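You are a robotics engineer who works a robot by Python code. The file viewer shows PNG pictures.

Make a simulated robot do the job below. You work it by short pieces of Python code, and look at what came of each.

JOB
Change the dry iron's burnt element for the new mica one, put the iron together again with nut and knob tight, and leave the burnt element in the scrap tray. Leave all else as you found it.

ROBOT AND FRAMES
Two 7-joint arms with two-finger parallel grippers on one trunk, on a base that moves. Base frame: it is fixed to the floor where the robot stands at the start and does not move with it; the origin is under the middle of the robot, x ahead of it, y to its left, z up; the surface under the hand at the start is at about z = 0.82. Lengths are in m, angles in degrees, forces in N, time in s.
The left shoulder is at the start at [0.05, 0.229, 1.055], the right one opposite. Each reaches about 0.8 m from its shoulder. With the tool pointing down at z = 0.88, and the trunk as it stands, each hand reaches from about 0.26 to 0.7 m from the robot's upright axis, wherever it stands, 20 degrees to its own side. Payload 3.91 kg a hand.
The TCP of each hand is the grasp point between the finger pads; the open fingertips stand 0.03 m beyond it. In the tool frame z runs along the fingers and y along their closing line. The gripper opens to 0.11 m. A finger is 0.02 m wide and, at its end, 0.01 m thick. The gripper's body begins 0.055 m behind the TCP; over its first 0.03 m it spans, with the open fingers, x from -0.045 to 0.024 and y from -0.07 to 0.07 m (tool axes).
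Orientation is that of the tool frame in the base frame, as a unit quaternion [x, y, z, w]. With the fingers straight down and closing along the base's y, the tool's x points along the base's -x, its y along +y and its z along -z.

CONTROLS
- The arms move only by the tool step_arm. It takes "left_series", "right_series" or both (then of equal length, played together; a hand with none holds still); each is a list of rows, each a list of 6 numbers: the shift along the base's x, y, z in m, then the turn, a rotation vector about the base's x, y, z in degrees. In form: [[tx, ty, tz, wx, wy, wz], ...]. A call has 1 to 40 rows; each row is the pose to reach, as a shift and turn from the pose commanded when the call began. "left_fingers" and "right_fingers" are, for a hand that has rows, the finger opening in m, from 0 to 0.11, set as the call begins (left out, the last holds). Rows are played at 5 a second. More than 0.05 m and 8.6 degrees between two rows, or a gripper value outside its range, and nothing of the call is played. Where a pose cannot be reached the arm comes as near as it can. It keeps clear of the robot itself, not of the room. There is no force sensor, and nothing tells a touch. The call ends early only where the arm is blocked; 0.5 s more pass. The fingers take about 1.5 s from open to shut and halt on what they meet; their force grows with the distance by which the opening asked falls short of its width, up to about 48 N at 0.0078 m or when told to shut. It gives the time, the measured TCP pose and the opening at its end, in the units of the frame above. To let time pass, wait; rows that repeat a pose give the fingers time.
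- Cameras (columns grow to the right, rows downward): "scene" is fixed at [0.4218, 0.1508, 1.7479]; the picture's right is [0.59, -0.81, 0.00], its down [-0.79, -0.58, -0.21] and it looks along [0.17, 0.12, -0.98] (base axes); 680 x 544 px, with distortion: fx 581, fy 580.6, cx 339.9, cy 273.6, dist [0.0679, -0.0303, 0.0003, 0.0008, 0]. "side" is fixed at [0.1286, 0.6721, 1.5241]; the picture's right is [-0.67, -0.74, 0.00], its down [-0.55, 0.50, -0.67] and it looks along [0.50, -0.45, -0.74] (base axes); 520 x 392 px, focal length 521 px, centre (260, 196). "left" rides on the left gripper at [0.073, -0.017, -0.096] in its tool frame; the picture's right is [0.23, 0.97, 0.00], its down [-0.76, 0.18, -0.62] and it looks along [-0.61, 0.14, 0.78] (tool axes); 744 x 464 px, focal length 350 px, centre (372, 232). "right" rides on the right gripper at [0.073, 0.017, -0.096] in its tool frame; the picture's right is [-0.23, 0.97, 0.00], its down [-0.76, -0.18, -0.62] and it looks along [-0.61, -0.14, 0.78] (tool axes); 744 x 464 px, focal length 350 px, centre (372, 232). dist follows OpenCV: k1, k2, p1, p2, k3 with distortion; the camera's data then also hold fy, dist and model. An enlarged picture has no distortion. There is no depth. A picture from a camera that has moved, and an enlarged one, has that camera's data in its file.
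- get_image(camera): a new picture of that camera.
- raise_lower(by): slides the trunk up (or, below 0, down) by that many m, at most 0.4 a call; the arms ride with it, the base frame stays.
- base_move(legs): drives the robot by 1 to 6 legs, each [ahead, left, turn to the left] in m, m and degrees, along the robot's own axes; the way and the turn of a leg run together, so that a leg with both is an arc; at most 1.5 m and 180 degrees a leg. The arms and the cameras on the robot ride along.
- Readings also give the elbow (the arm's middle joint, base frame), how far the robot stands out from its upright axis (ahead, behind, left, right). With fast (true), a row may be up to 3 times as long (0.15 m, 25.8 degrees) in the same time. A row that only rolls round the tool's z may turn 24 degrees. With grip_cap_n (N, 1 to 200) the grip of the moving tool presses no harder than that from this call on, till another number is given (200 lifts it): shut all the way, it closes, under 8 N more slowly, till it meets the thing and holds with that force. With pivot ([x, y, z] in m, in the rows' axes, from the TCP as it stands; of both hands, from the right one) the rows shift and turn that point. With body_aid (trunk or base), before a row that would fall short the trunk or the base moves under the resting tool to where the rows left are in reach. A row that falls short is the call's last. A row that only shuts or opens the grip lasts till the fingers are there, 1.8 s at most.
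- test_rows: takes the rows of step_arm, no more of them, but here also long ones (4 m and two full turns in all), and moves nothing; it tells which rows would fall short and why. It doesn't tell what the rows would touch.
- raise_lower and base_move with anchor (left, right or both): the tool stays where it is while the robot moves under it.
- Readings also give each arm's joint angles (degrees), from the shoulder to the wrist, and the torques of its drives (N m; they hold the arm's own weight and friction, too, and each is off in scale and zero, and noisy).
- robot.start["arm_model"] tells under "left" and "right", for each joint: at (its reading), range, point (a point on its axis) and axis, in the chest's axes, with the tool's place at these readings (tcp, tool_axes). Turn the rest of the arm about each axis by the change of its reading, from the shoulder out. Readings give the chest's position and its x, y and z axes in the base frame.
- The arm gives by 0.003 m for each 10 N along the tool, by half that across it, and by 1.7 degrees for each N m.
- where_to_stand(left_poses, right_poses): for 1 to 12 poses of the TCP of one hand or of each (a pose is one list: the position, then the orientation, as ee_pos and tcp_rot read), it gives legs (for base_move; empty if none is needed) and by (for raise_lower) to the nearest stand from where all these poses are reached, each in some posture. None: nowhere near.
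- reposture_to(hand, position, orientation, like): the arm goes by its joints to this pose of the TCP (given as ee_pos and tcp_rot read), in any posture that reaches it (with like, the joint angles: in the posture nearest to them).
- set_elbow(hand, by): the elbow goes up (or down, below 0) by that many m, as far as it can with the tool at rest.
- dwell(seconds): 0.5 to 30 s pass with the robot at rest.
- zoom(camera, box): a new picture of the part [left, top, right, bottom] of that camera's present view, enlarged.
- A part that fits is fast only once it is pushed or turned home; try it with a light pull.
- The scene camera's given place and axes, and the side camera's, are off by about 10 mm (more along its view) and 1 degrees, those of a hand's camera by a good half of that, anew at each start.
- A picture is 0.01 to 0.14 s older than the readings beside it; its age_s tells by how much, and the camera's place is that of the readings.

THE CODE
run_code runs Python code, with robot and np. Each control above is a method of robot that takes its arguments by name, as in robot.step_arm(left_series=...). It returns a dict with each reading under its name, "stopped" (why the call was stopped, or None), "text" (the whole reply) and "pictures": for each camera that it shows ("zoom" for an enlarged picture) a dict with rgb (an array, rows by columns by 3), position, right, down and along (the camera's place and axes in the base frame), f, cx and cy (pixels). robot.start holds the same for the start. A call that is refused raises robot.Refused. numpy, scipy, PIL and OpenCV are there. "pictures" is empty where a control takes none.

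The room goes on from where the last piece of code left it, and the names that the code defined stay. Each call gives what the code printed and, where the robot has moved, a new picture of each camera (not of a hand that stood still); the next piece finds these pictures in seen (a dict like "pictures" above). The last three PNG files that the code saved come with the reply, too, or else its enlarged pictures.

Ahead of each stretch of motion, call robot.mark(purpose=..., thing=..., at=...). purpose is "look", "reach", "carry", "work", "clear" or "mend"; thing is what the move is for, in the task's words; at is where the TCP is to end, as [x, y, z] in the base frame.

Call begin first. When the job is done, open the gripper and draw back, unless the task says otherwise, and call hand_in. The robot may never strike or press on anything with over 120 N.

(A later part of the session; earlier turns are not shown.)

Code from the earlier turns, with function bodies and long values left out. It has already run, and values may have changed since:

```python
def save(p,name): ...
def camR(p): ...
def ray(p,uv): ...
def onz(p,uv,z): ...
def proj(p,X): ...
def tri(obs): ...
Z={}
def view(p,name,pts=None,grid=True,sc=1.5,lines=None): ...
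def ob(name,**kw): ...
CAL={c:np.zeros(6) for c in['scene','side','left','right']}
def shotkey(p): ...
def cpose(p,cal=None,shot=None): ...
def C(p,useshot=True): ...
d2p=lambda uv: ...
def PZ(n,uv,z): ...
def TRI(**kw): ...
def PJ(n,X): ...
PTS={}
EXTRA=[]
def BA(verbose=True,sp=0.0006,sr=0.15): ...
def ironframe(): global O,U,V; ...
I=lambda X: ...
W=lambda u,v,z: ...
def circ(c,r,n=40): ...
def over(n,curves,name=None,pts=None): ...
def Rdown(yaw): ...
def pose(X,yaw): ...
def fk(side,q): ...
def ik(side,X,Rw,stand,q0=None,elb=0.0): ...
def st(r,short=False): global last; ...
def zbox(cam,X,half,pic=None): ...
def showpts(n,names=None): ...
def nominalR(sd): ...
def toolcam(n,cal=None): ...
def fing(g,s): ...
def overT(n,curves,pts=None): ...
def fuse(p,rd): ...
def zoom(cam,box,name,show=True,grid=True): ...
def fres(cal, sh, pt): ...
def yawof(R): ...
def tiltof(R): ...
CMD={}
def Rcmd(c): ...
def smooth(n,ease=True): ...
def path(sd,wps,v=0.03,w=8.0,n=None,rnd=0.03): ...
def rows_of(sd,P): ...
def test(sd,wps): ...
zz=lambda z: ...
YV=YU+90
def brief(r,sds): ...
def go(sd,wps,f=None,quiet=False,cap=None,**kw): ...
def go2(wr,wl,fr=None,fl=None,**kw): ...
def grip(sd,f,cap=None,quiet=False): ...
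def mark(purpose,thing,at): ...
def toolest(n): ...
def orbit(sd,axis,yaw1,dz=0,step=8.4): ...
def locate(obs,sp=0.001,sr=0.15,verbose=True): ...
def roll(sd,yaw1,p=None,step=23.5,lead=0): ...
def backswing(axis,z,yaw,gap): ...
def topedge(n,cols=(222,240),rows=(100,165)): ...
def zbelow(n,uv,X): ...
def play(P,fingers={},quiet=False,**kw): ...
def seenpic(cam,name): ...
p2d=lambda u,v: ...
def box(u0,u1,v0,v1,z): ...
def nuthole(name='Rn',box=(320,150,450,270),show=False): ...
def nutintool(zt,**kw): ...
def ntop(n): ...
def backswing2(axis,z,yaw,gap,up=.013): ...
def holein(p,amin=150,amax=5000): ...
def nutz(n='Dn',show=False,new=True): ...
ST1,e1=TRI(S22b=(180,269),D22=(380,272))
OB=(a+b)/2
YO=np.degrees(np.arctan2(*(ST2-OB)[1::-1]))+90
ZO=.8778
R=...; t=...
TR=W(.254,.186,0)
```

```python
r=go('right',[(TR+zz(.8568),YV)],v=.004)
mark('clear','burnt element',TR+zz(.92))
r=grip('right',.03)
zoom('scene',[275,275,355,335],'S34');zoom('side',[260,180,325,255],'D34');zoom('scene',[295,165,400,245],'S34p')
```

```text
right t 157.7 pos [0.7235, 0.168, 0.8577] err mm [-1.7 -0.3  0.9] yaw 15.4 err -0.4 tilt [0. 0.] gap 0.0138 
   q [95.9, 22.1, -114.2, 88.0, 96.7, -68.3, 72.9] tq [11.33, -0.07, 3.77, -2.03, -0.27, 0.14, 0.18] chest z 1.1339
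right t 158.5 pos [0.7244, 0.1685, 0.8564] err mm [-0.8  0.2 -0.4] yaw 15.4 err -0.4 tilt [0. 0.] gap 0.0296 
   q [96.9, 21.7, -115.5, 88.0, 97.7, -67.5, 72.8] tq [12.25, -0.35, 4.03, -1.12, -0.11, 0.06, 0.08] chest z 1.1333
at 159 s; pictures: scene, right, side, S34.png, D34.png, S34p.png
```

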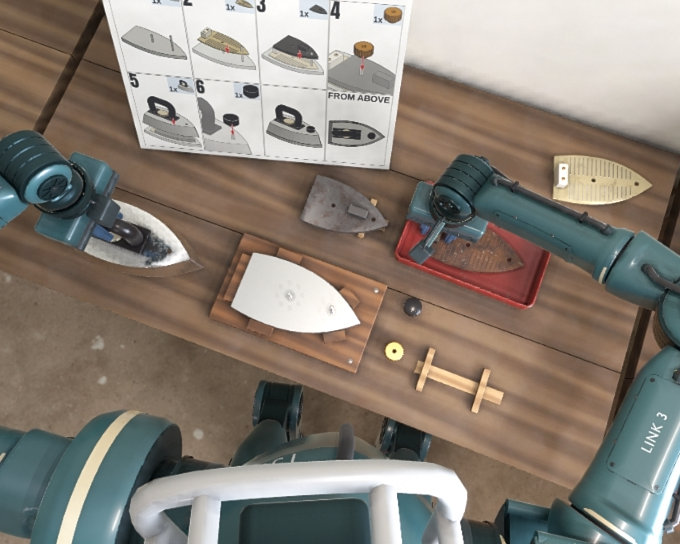

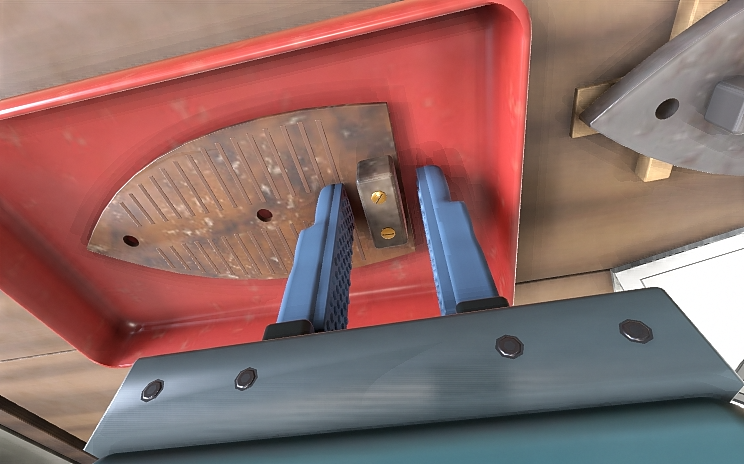

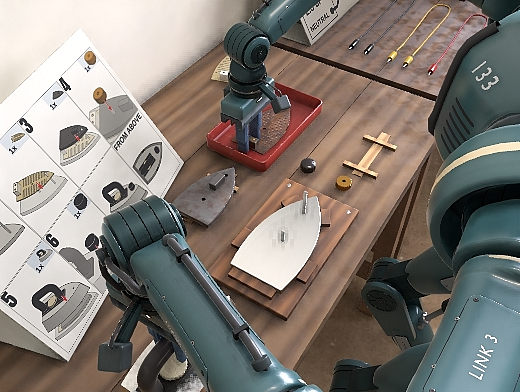

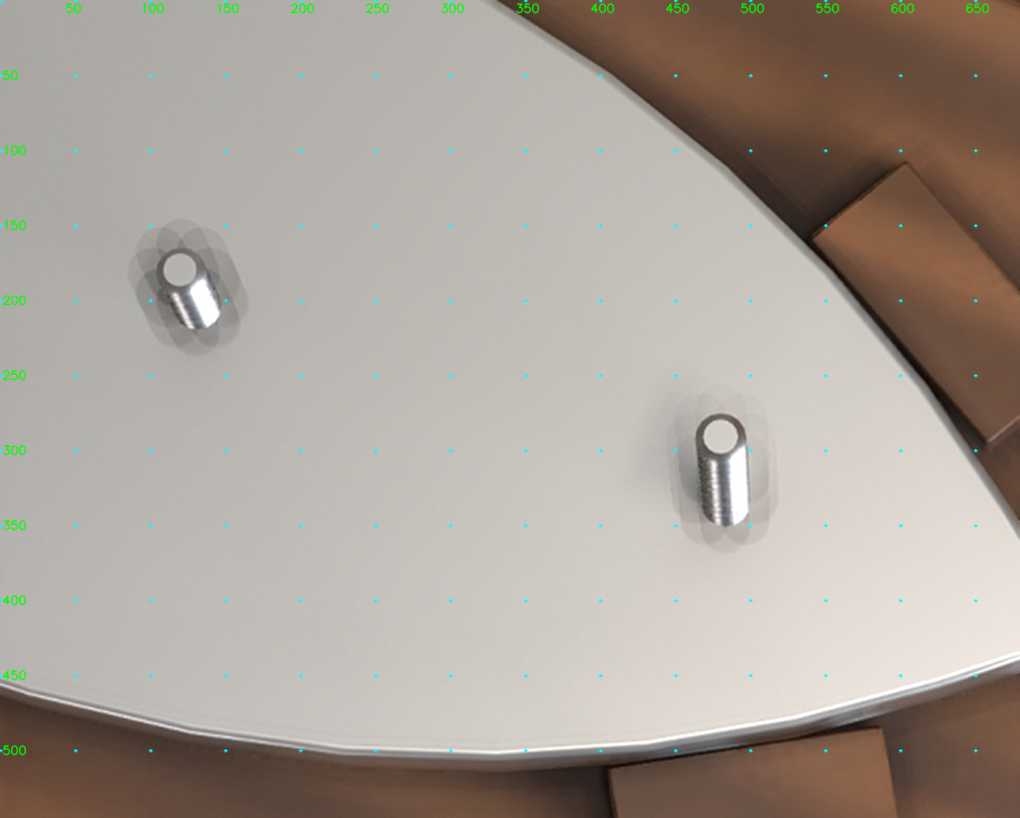

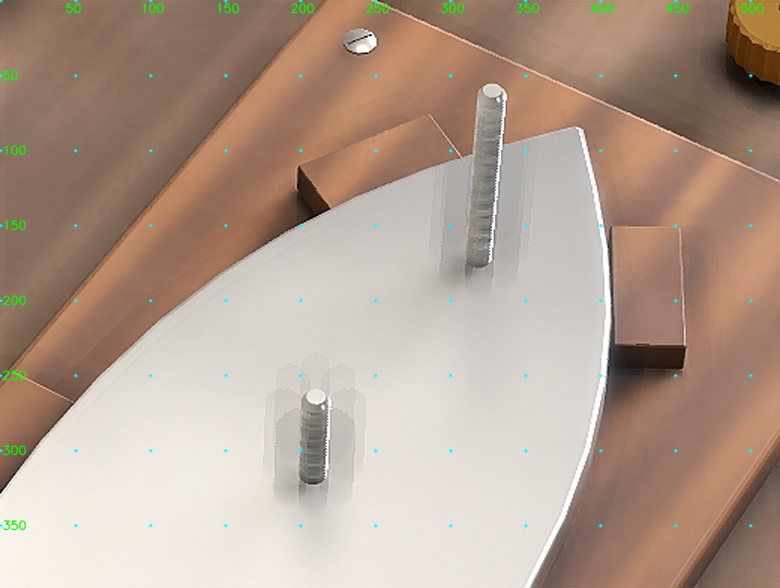

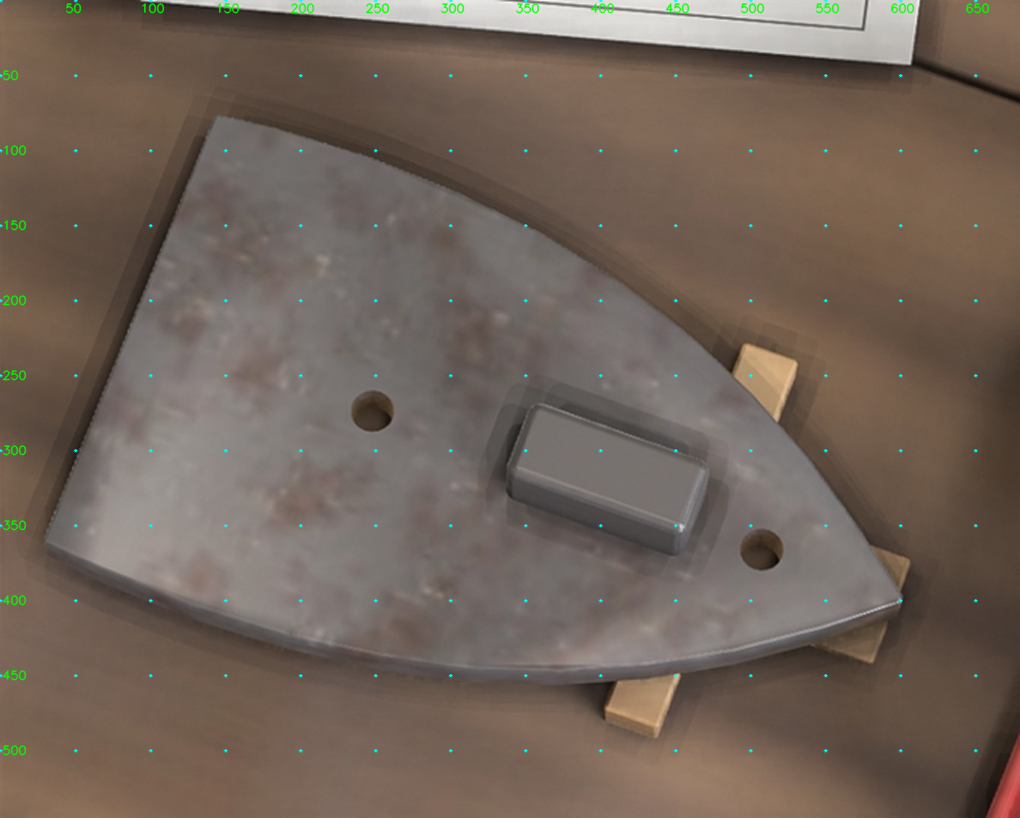

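```python
ob('st1',S34=(180,269),D34=(316,397));ob('st2',S34=(720,436),D34=(492,91));ob('sb1',S34=(197,306),D34=(313,474));ob('sb2',S34=(725,502),D34=(479,257))
ob('sF',D34=(360,41));ob('tN2',D34=(681,226));ob('tN1',D34=(686,345));ob('tF1',D34=(297,167),S34=(906,162));ob('tF2',D34=(431,115))
EXTRA[:]=[fres,lambda cal,sh,pt:np.r_[(pt('st1')-pt('sb1'))[:2],(pt('st2')-pt('sb2'))[:2]]/.00015]
old={k:v.copy() for k,v in PTS.items()}
s=BA(sp=0.0007,sr=0.1,verbose=False);print(s.cost,len(s.fun),{c:(np.round(CAL[c][:3]*1000,1),np.round(np.degrees(CAL[c][3:]),2)) for c in CAL})
for k in['sN','sF','nb2','eH1','eH2','eSF','A2nl']: print(k,PTS[k],np.round((PTS[k]-old[k])*1000,2))
for k in['st1','st2','sb1','sb2']: print(k,PTS[k],I(PTS[k]))
eb=(PTS['eSF']+PTS['eSN'])/2;ea=PTS['eH2']-PTS['eH1'];YE=np.degrees(np.arctan2(ea[1],ea[0]))+90;ZE=PTS['eH1'][2]+.032
print(eb,YE,ZE,np.linalg.norm((PTS['eH2']-eb)[:2]))
EB=np.r_[eb[:2],0]
mark('reach','new mica element (by its terminal block)',EB+zz(ZE))
r=go('right',[(TR+zz(.925),YV+2),(EB+zz(.92),YE-1),(EB+zz(ZE+.007),YE)],f=.034,v=.028,rnd=.03)
zoom('right',[60,80,460,320],'R35');showpts('R35')
```

```text
90.41854572166298 820 {'scene': (array([ 3.2,  6.9, -4.4]), array([-0.16,  0.14,  0.11])), 'side': (array([-1.1, -2.9,  4.8]), array([ 0.13, -0.21,  0.16])), 'left': (array([-1.3,  0.4,  1.1]), array([ 0.34,  0.11, -0.62])), 'right': (array([-6. , -3.8, -8.4]), array([-0.02,  0.2 , -0.34]))}
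sN [0.4716 0.1612 0.8318] [-0.09  0.02  0.27]
sF [0.5873 0.193  0.8318] [-0.13  0.06  0.23]
nb2 [0.4279 0.2846 0.8391] [-0.07 -0.19  0.35]
eH1 [0.9542 0.0086 0.8223] [-0.26  0.23  0.19]
eH2 [ 0.9897 -0.0517  0.8223] [-0.24  0.27  0.19]
eSF [0.934  0.0612 0.8397] [-0.28  0.2   0.2 ]
A2nl [0.6439 0.2707 0.8269] [-0.21 -0.02  0.24]
st1 [0.4967 0.2955 0.8697] [ 0.0707 -0.0005  0.8697]
st2 [0.5153 0.228  0.8977] [ 0.1407 -0.0005  0.8977]
sb1 [0.4967 0.2955 0.844 ] [ 0.0707 -0.0005  0.844 ]
sb2 [0.5153 0.2279 0.8444] [ 0.1407 -0.0005  0.8444]
[0.9263 0.0566 0.8397] 30.45966278460031 0.8543231113222792 0.12542921501239676
right t 162.0 pos [0.9256, 0.0569, 0.8622] err mm [-0.7  0.3  0.9] yaw 30.5 err -0.4 tilt [0.08 0.14] gap 0.0334 
   q [88.1, 24.9, -107.6, 43.7, 102.5, -76.0, 11.9] tq [13.9, -0.76, 2.96, -1.93, -0.02, 0.01, 0.07] chest z 1.1356
R35 {'eF': (987, 460), 'eN': (906, 63), 'eT': (107, 459), 'eH1': (582, 365), 'eH2': (226, 436), 'eSF': (910, 409), 'eSN': (885, 312)}
at 162 s; pictures: scene, right, side, R35.png
```

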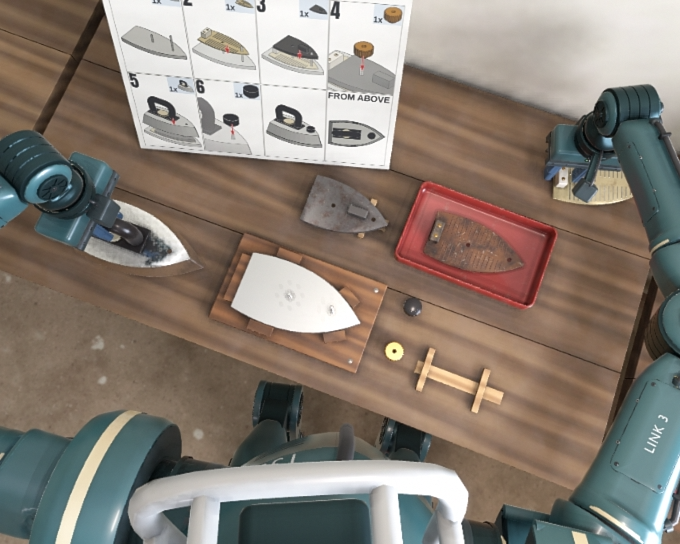

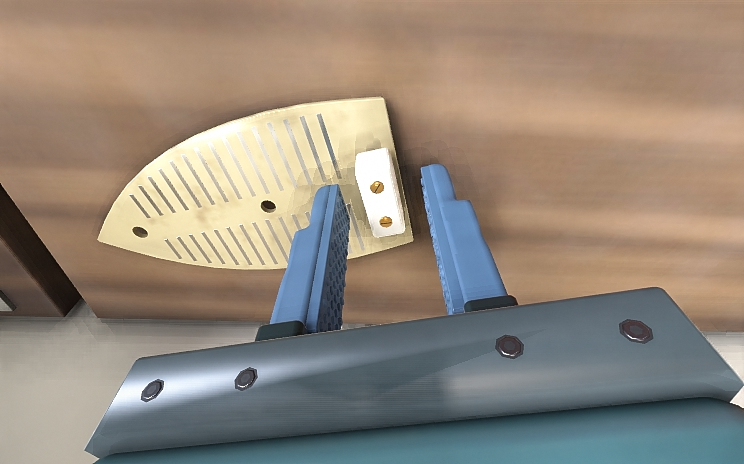

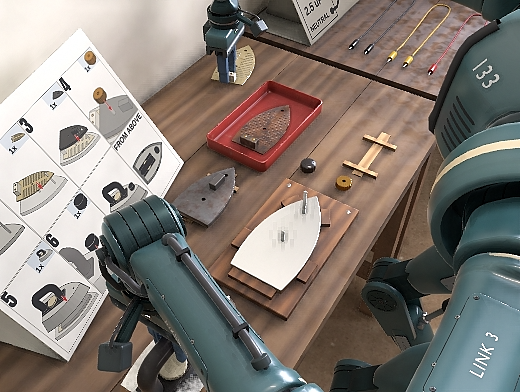

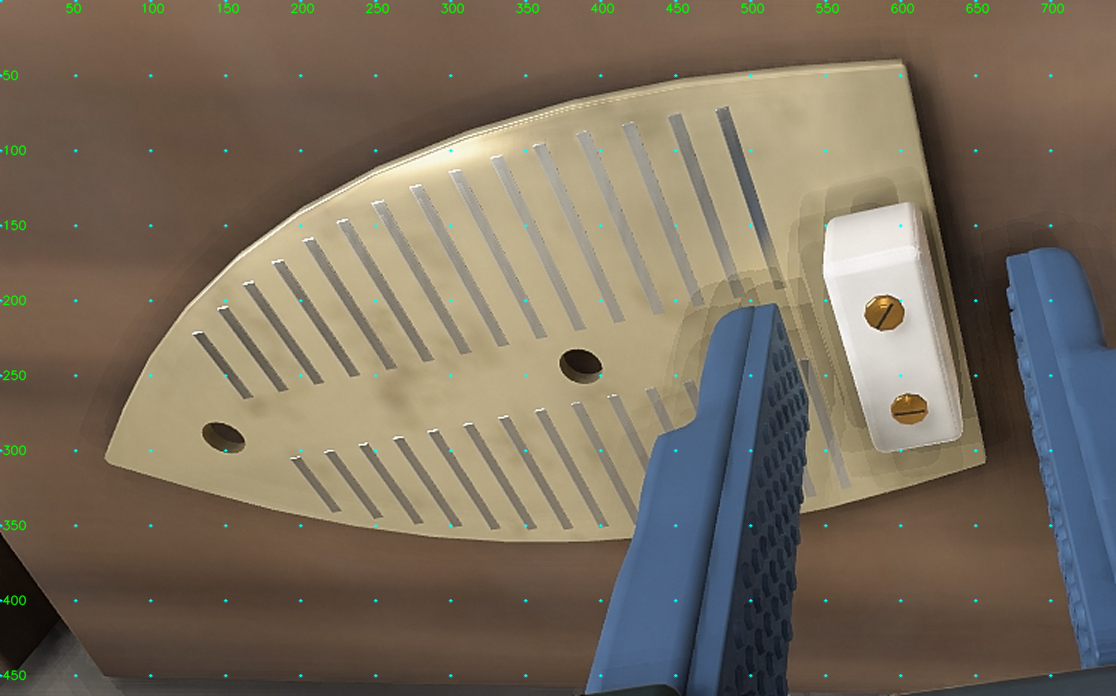

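```python
t,R=locate({'R35':{'eF':(986,462),'eN':(904,66),'eT':(104,460),'eH1':(580,366),'eH2':(223,437),'eSF':(909,409),'eSN':(884,313)}})
CMD['right']['p']=t.copy();CMD['right']['yaw']=yawof(R)
r=go('right',[(EB+zz(ZE),YE)],v=.004)
r=grip('right',0)
zoom('right',[60,80,440,310],'R36',False)
S1=PTS['st1'].copy();S2=PTS['st2'].copy();AX=(S2-S1)*[1,1,0];AX/=np.linalg.norm(AX);YI=np.degrees(np.arctan2(AX[1],AX[0]))+90
GI=(S2-AX*.1254)*[1,1,0];print(GI,YI)
mark('carry','new mica element',GI+zz(.8785))
r=go('right',[(EB+zz(.89),YE)],v=.012)
zoom('right',[60,80,440,310],'R37');view(Z['R32'],'R32')
```

```text
tool [0.9252 0.0572 0.8625] yaw 30.17 [0.0277 0.1547] res [-0.2 -0.2  0.3 -0.9  0.2  0.1 -0.1 -0.1  0.3  0.2 -0.1  0.6 -0.4  0.3] vs cmd [-1.   0.6  1.2]
right t 162.9 pos [0.9262, 0.0564, 0.8548] err mm [-0.1 -0.2  0.5] yaw 30.5 err -0.4 tilt [0.05 0.25] gap 0.0334 
   q [87.3, 24.7, -107.5, 43.0, 102.3, -75.4, 11.4] tq [13.93, 0.35, 2.34, -1.5, -0.13, 0.12, 0.14] chest z 1.1356
right t 163.7 pos [0.9263, 0.0567, 0.8547] err mm [0.  0.1 0.4] yaw 30.5 err 0.0 tilt [0.08 0.14] gap 0.0136 
   q [87.2, 24.6, -107.4, 42.9, 102.2, -75.5, 11.1] tq [13.98, -0.15, 2.58, -2.07, -0.12, 0.04, 0.14] chest z 1.1356
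[0.482  0.3489 0.    ] 15.400886355645298
right t 165.2 pos [0.9288, 0.0559, 0.8898] err mm [ 2.5 -0.7 -0.2] yaw 30.5 err -0.1 tilt [0.05 0.25] gap 0.0136 
   q [91.1, 25.4, -108.8, 44.6, 104.1, -77.9, 11.5] tq [14.81, 0.44, 2.68, -2.12, -0.19, 0.1, 0.17] chest z 1.1384
at 165 s; pictures: scene, right, side, R37.png, R32.png
```

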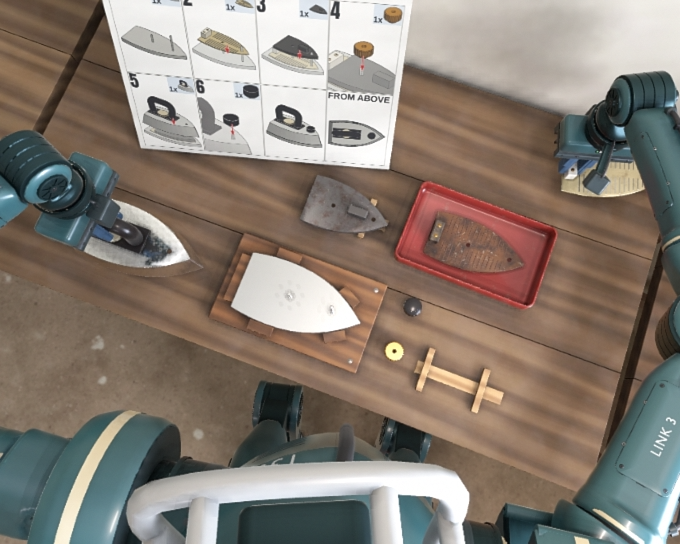

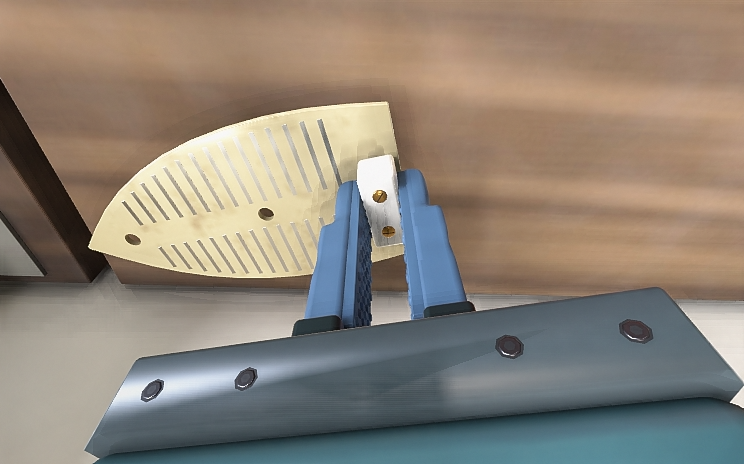

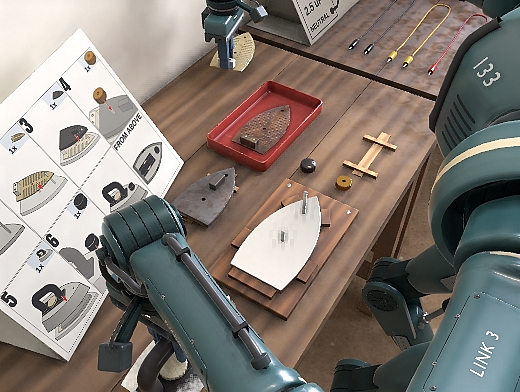

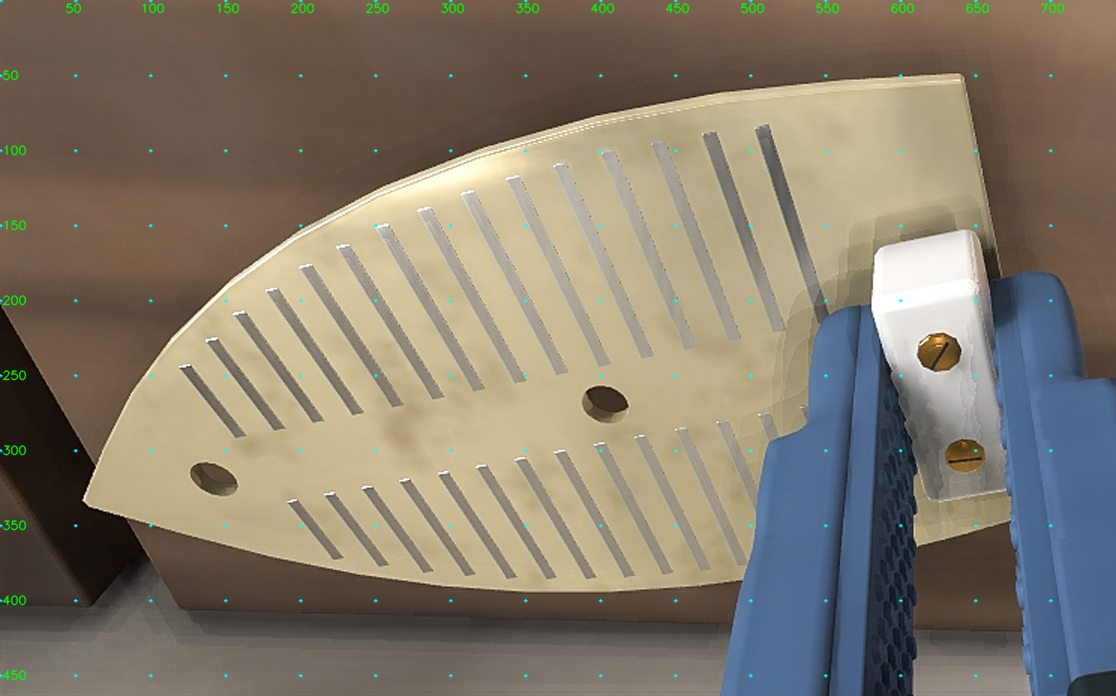

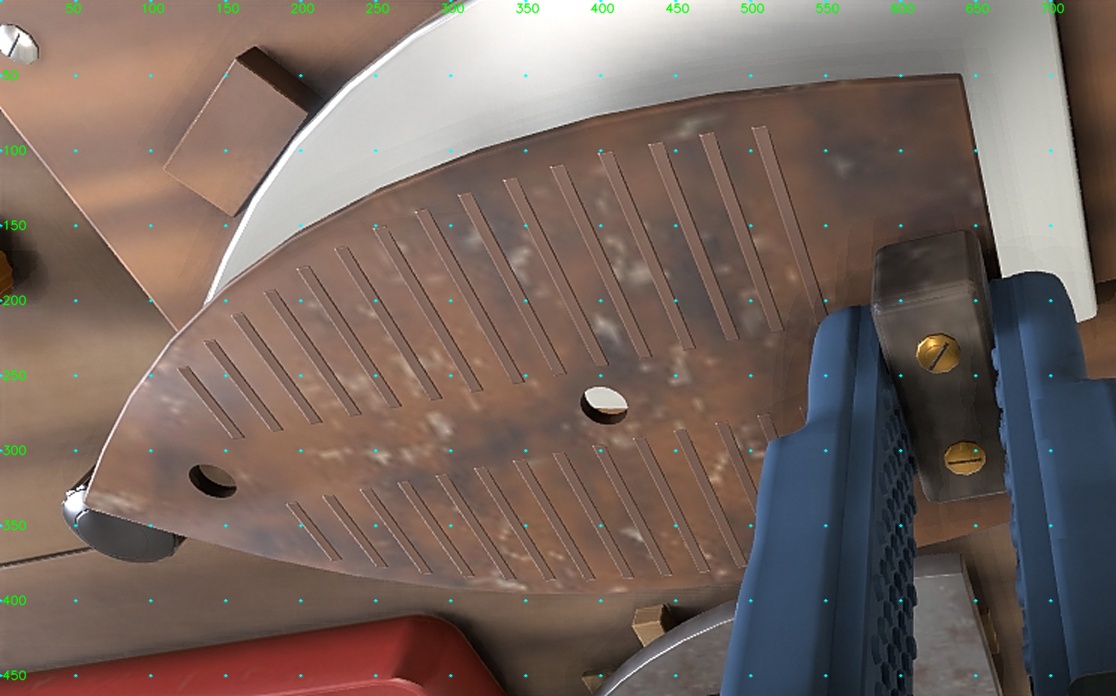

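```python
r=go('right',[(EB*0.8+GI*0.2+zz(.95),YE-3),(GI+zz(.958),YI),(GI+zz(.938),YI)],v=.03,rnd=.02)
zoom('scene',[270,260,350,325],'S38');zoom('side',[265,165,330,235],'D38');zoom('right',[0,0,520,320],'R38');showpts('R38')
```

```text
right t 170.2 pos [0.481, 0.3502, 0.9374] err mm [-1.   1.3 -0.6] yaw 15.4 err 0.1 tilt [-0.27  0.31] gap 0.0136 
   q [103.1, -17.9, -104.2, 78.3, 106.4, -74.8, 101.3] tq [9.46, 3.03, 4.08, -2.04, -0.17, 0.1, 0.1] chest z 1.138
R38 {'bFL': (1020, 451), 'bFR': (354, 571), 'bNR': (25, 166), 'sN': (111, 210), 'sF': (365, 539), 'nb1': (710, 8), 'nb2': (544, 52), 'nb3': (570, 124), 'nb4': (727, 84), 'hbN': (955, 97), 'hbF': (980, 384), 'cTN': (849, 174), 'cTF': (904, 496), 'hp1': (848, 292), 'hp2': (418, 384), 'hp3': (496, 512), 'A1nl': (810, 607), 'A1nr': (787, 610), 'A2nl': (601, 639), 'A2nr': (579, 643), 'cTT': (210, 491), 'tN1': (278, 223), 'tN2': (222, 305), 'tN3': (277, 340), 'tN4': (334, 265), 'tF1': (461, 506), 'tF2': (354, 483), 'knobtop': (275, 525), 'fb1': (829, 491), 'fb2': (716, 511), 'st1': (599, 385), 'st2': (298, 501), 'sb1': (618, 339), 'sb2': (392, 387)}
at 170 s; pictures: scene, right, side, S38.png, D38.png, R38.png
```

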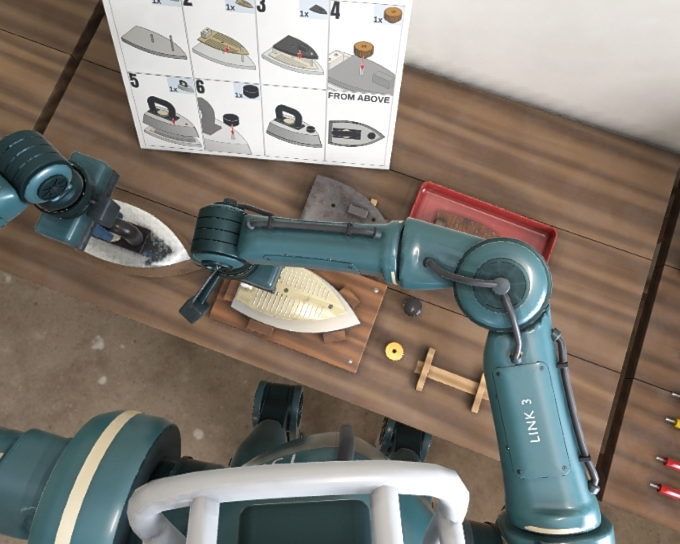

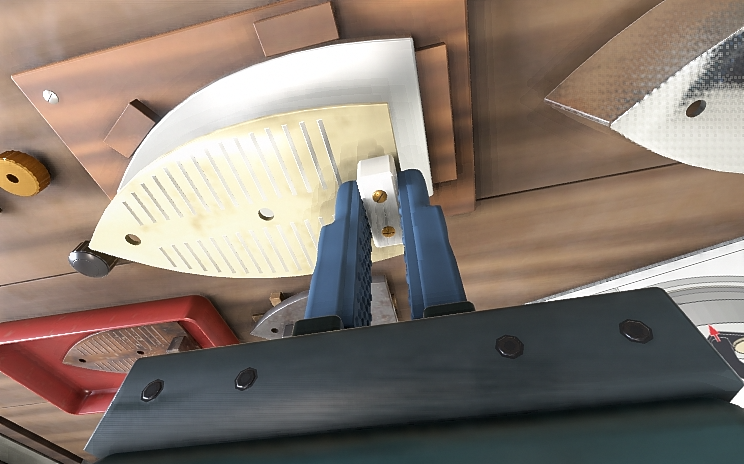

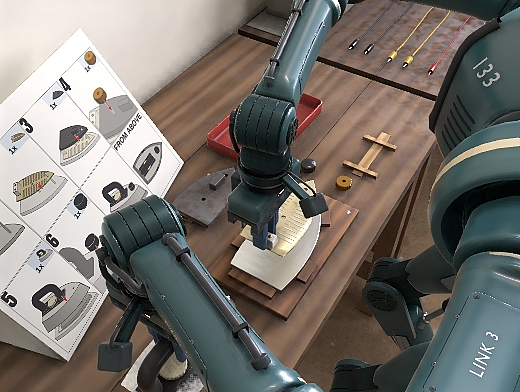

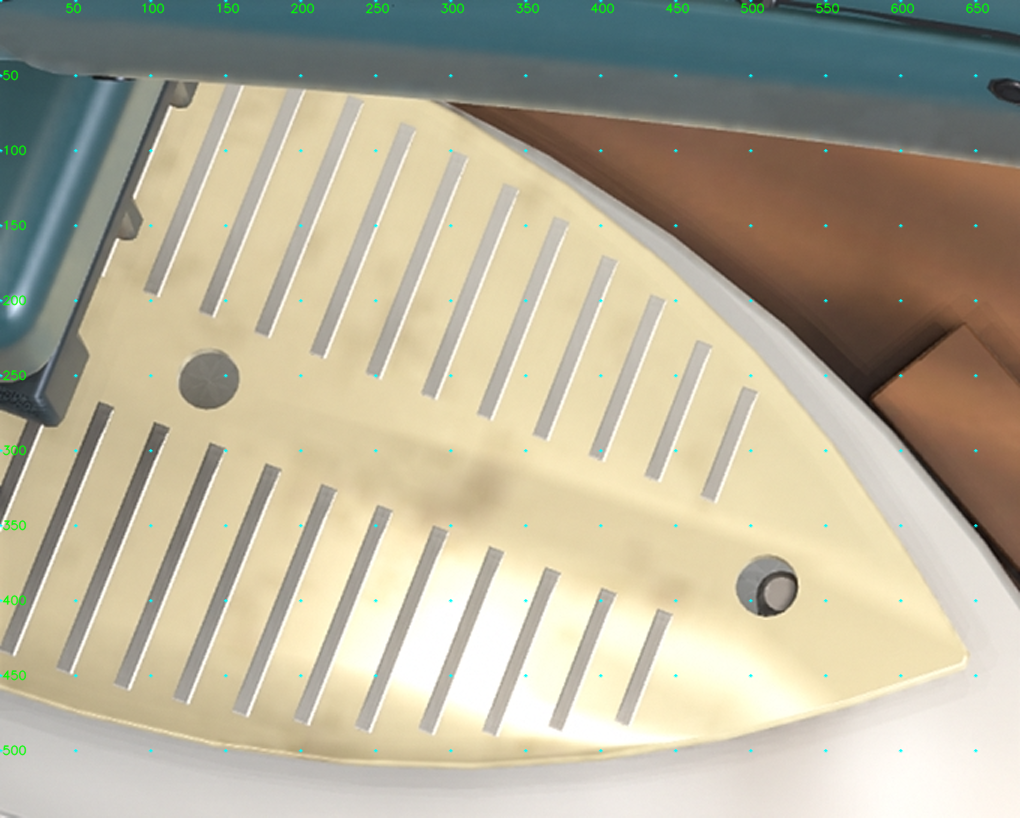

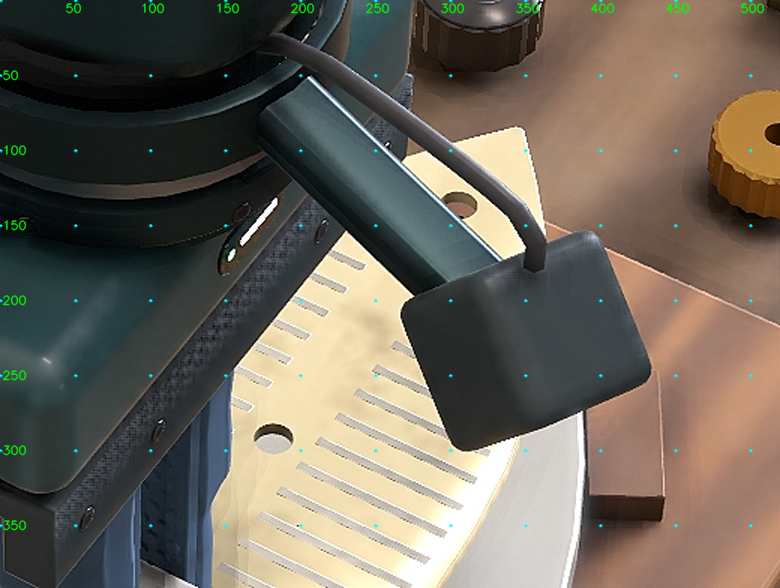

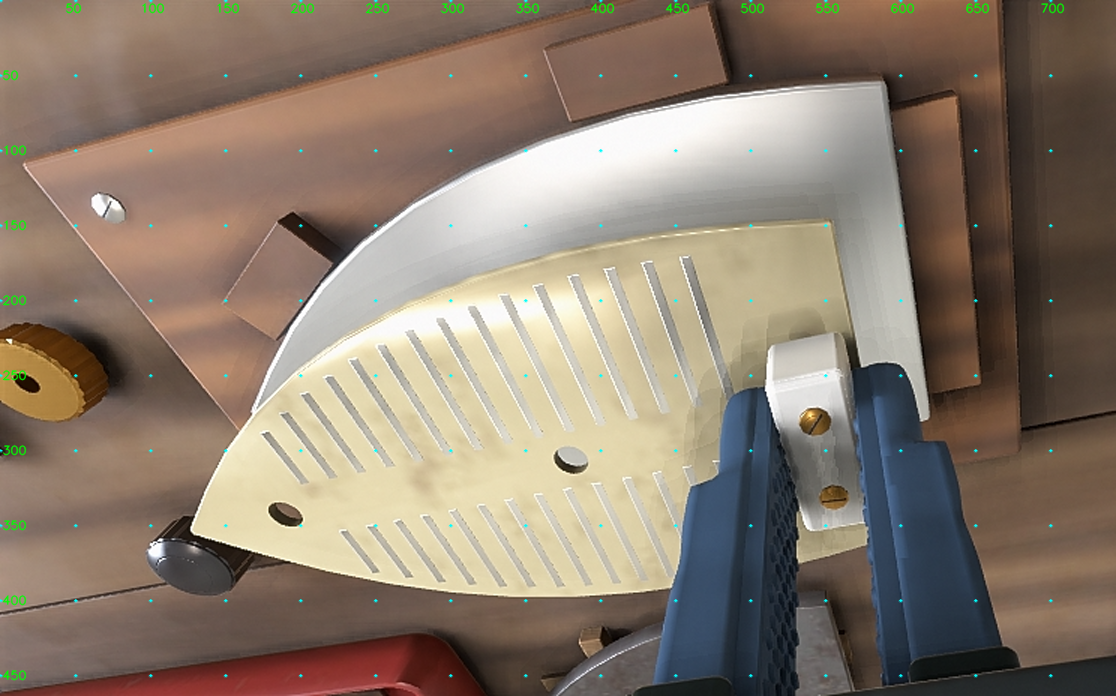

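```python
t,R=locate({'R38':{'bFL':(1018,455),'bNR':(22,164),'sN':(108,208),'nb1':(710,7),'nb2':(543,50),'nb3':(569,122),'nb4':(728,84),'hbN':(957,96),'hbF':(980,385),'tN1':(277,222),'tN2':(220,303)}})
h1,e1=TRI(S38=(209,379),D38=(273,438),R38=(571,460));h2,e2=TRI(S38=(767,586),D38=(459,205),R38=(286,514))
print(h1,e1,h2,e2);print('off1',(h1-S1)*1000,'off2',(h2-S2)*1000,'stud seen',PZ('S38',(779,593),S2[2])-S2)
```

```text
tool [0.4806 0.35   0.9367] yaw 15.72 [-0.3092  0.1839] res [ 1.2 -1.6 -0.1 -0.1  0.1  0.1  0.  -0.1  0.5  0.4  0.4  0.6 -0.4 -0.5 -0.9  0.6 -0.1  0.1 -0.3 -0.2 -0.2  0.4] vs cmd [-1.4  1.2 -1.3]
[0.4957 0.2967 0.9044] [array([-0. , -0.2]), array([0.4, 1.5]), array([-0.5,  1.1])] [0.5145 0.2291 0.9038] [array([ 0.3, -0.1]), array([-0.4,  1.2]), array([-1. ,  0.5])]
off1 [-0.9594  1.1953 34.677 ] off2 [-0.7588  1.1549  6.1694] stud seen [0.0001 0.0002 0.    ]
at 170 s; pictures: none, as the robot has not moved
```

```python
def nudge(sd,d,dyaw=0,v=.004,**kw):
    c=CMD[sd];return go(sd,[(c['p']+np.array(d),c['yaw']+dyaw)],v=v,**kw)
r=nudge('right',[.0009,-.0012,-.002])
zoom('scene',[270,260,350,325],'S39')
```

```text
right t 170.8 pos [0.4837, 0.3477, 0.9341] err mm [ 0.8  0.  -1.9] yaw 15.4 err -0.1 tilt [-0.17  0.44] gap 0.0136 
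   q [102.9, -17.4, -104.4, 78.7, 106.2, -74.6, 101.6] tq [10.42, 3.1, 4.07, -2.36, -0.1, 0.08, 0.19] chest z 1.138
at 171 s; pictures: scene, side, S39.png
```

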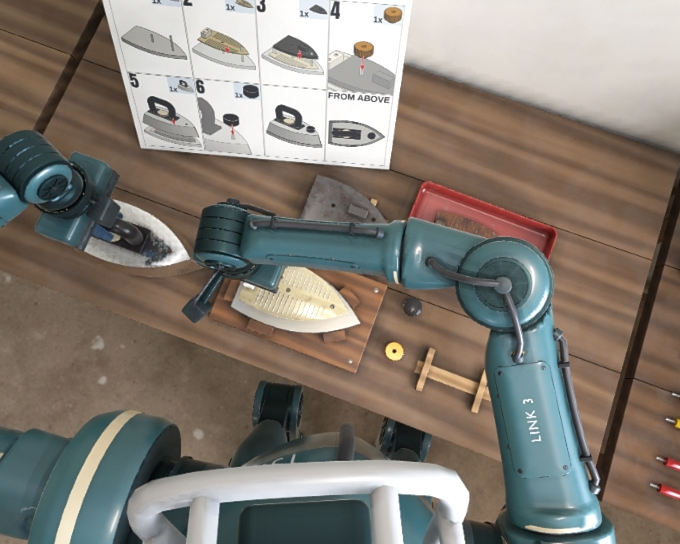

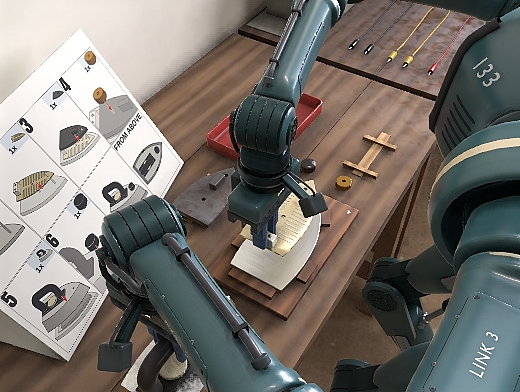

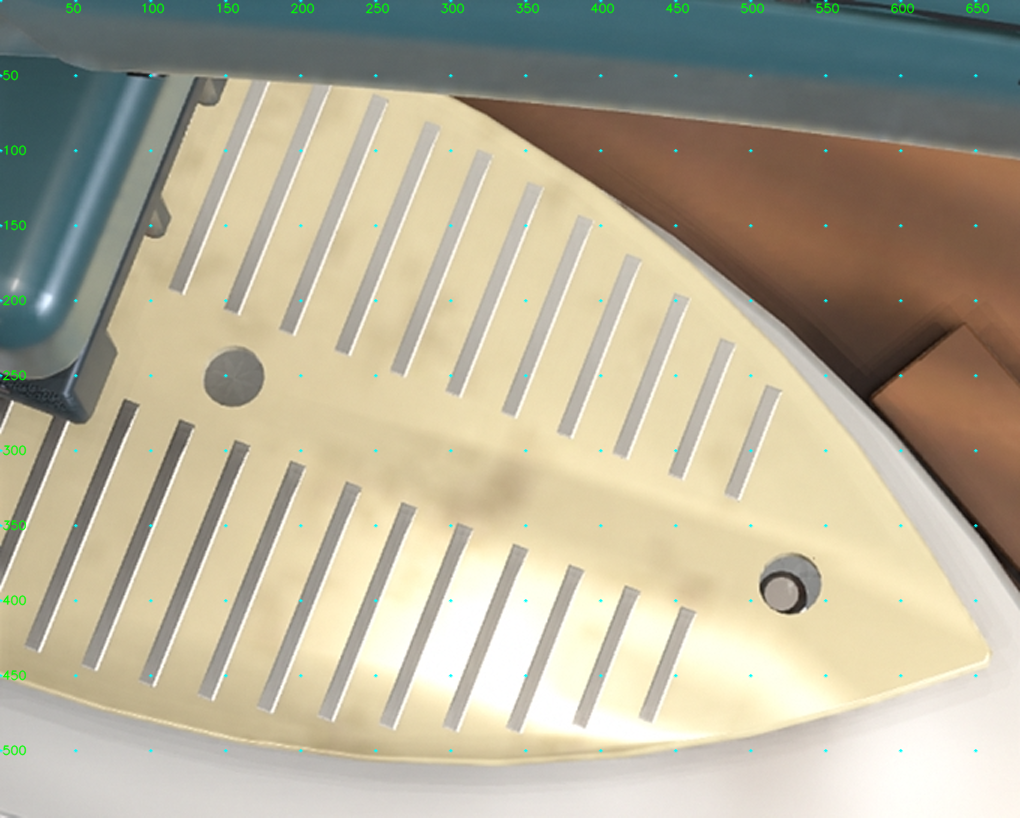

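```python
print((PZ('S39',(790,583),.9015)-S2)*1000,(PZ('S39',(234,376),.902)-S1)*1000)
r=nudge('right',[-.0009,.0006,-.002],v=.002)
zoom('scene',[270,260,350,325],'S40')
```

```text
[ 1.3347 -0.558   3.8471] [ 1.2512 -0.5615 32.276 ]
right t 171.3 pos [0.4834, 0.3476, 0.9341] err mm [ 1.4 -0.7  0.1] yaw 15.4 err -0.1 tilt [-0.17  0.44] gap 0.0136 
   q [102.7, -17.7, -104.5, 78.3, 106.1, -74.5, 101.6] tq [9.56, 2.5, 4.11, -2.63, -0.2, 0.12, 0.14] chest z 1.138
at 171 s; pictures: scene, side, S40.png
```

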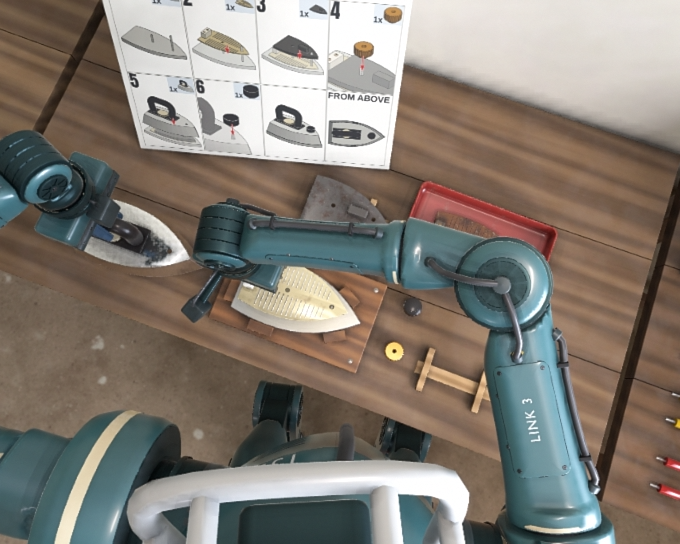

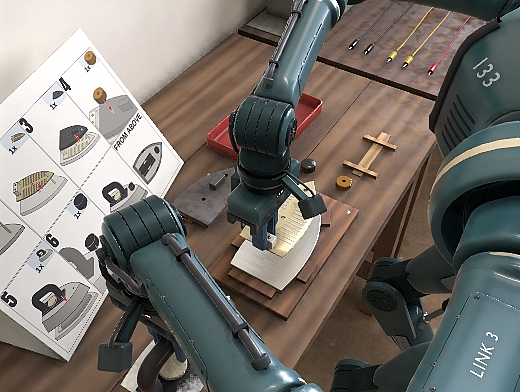

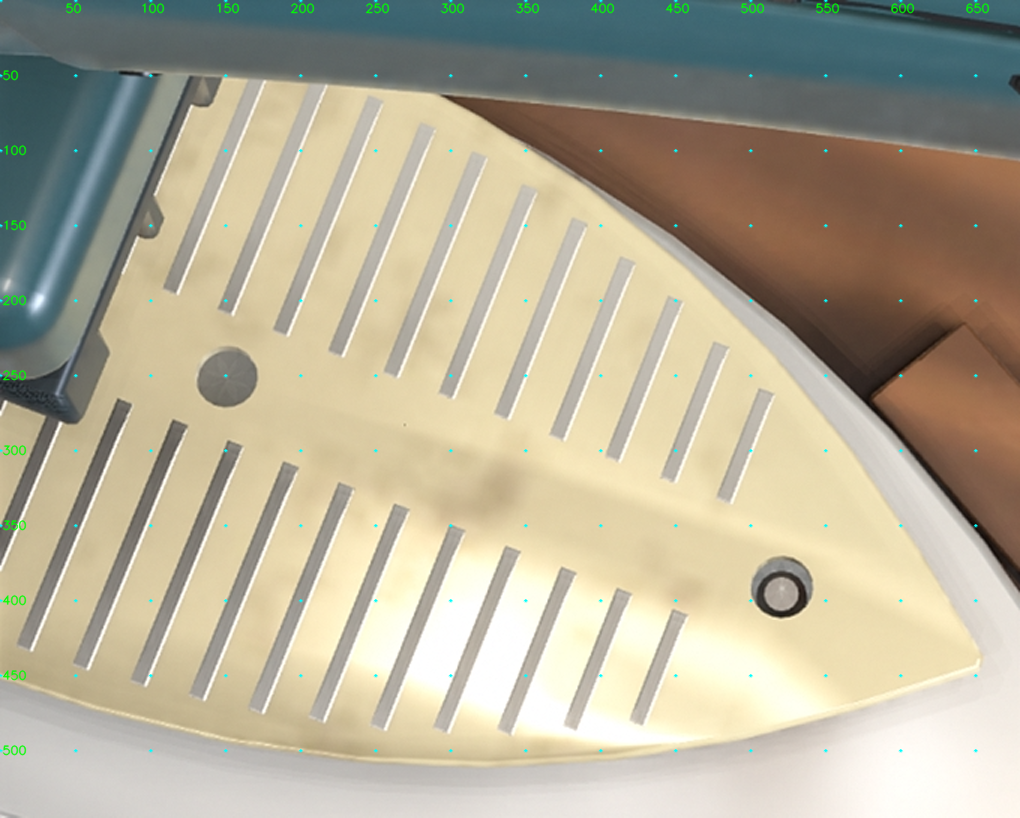

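```python
r=nudge('right',-V*.0004+zz(-.008),v=.002)
zoom('scene',[270,260,350,325],'S41')
```

```text
right t 172.6 pos [0.4825, 0.3479, 0.9248] err mm [ 0.9 -0.3 -1.2] yaw 15.4 err -0.1 tilt [-0.17  0.44] gap 0.0136 
   q [101.9, -17.8, -105.3, 78.4, 105.4, -73.8, 101.8] tq [9.37, 2.11, 4.18, -2.56, -0.17, 0.14, 0.08] chest z 1.138
at 173 s; pictures: scene, right, side, S41.png
```

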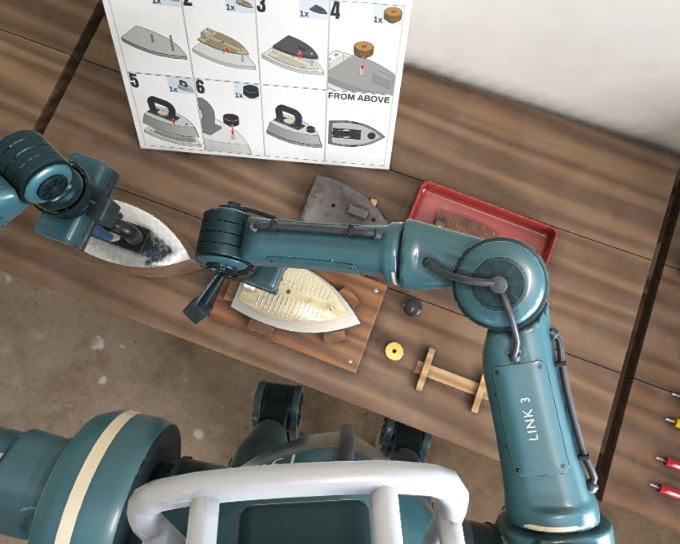

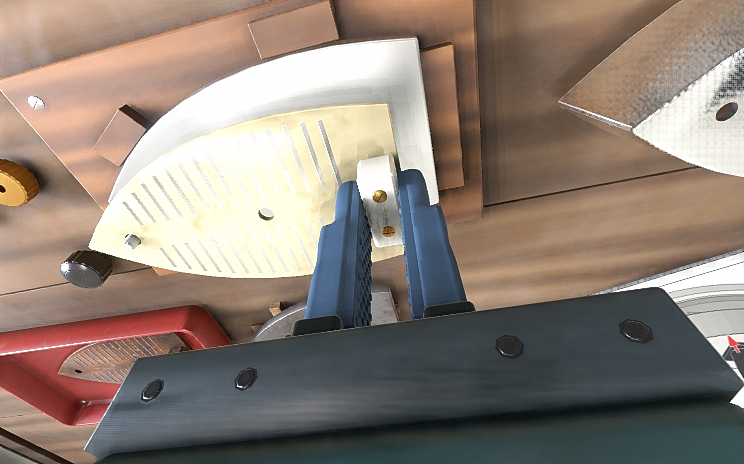

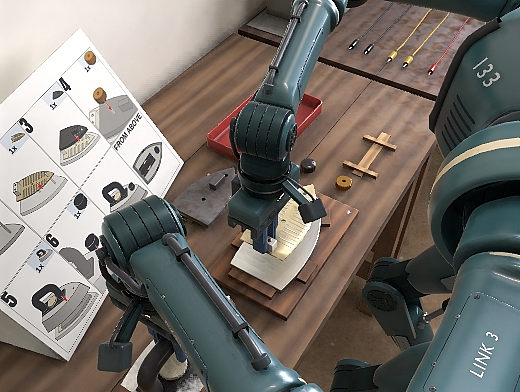

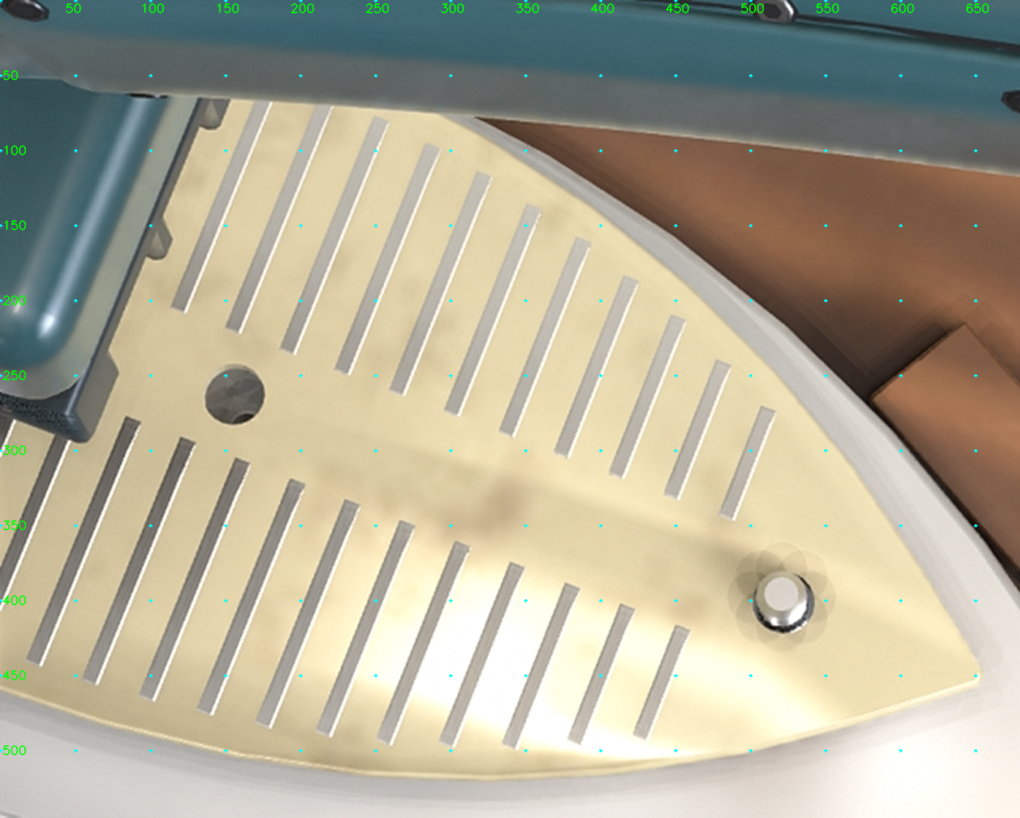

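```python
print((PZ('S41',(235,395),.8925)-S1)*1000,(PZ('S41',(783,602),.892)-S2)*1000)
r=nudge('right',-U*.0003-V*.0002+zz(-.0185),v=.004)
zoom('scene',[270,260,350,325],'S42')
```

```text
[ 0.3862 -0.3499 22.776 ] [ 0.1199 -0.2909 -5.6529]
right t 174.1 pos [0.4811, 0.3479, 0.9054] err mm [-0.2 -0.5 -2.1] yaw 15.4 err 0.1 tilt [-0.05  0.34] gap 0.0136 
   q [99.9, -18.4, -106.9, 78.3, 103.8, -72.4, 102.1] tq [9.85, 1.18, 4.28, -1.65, 0.1, 0.14, 0.24] chest z 1.138
at 174 s; pictures: scene, right, side, S42.png
```

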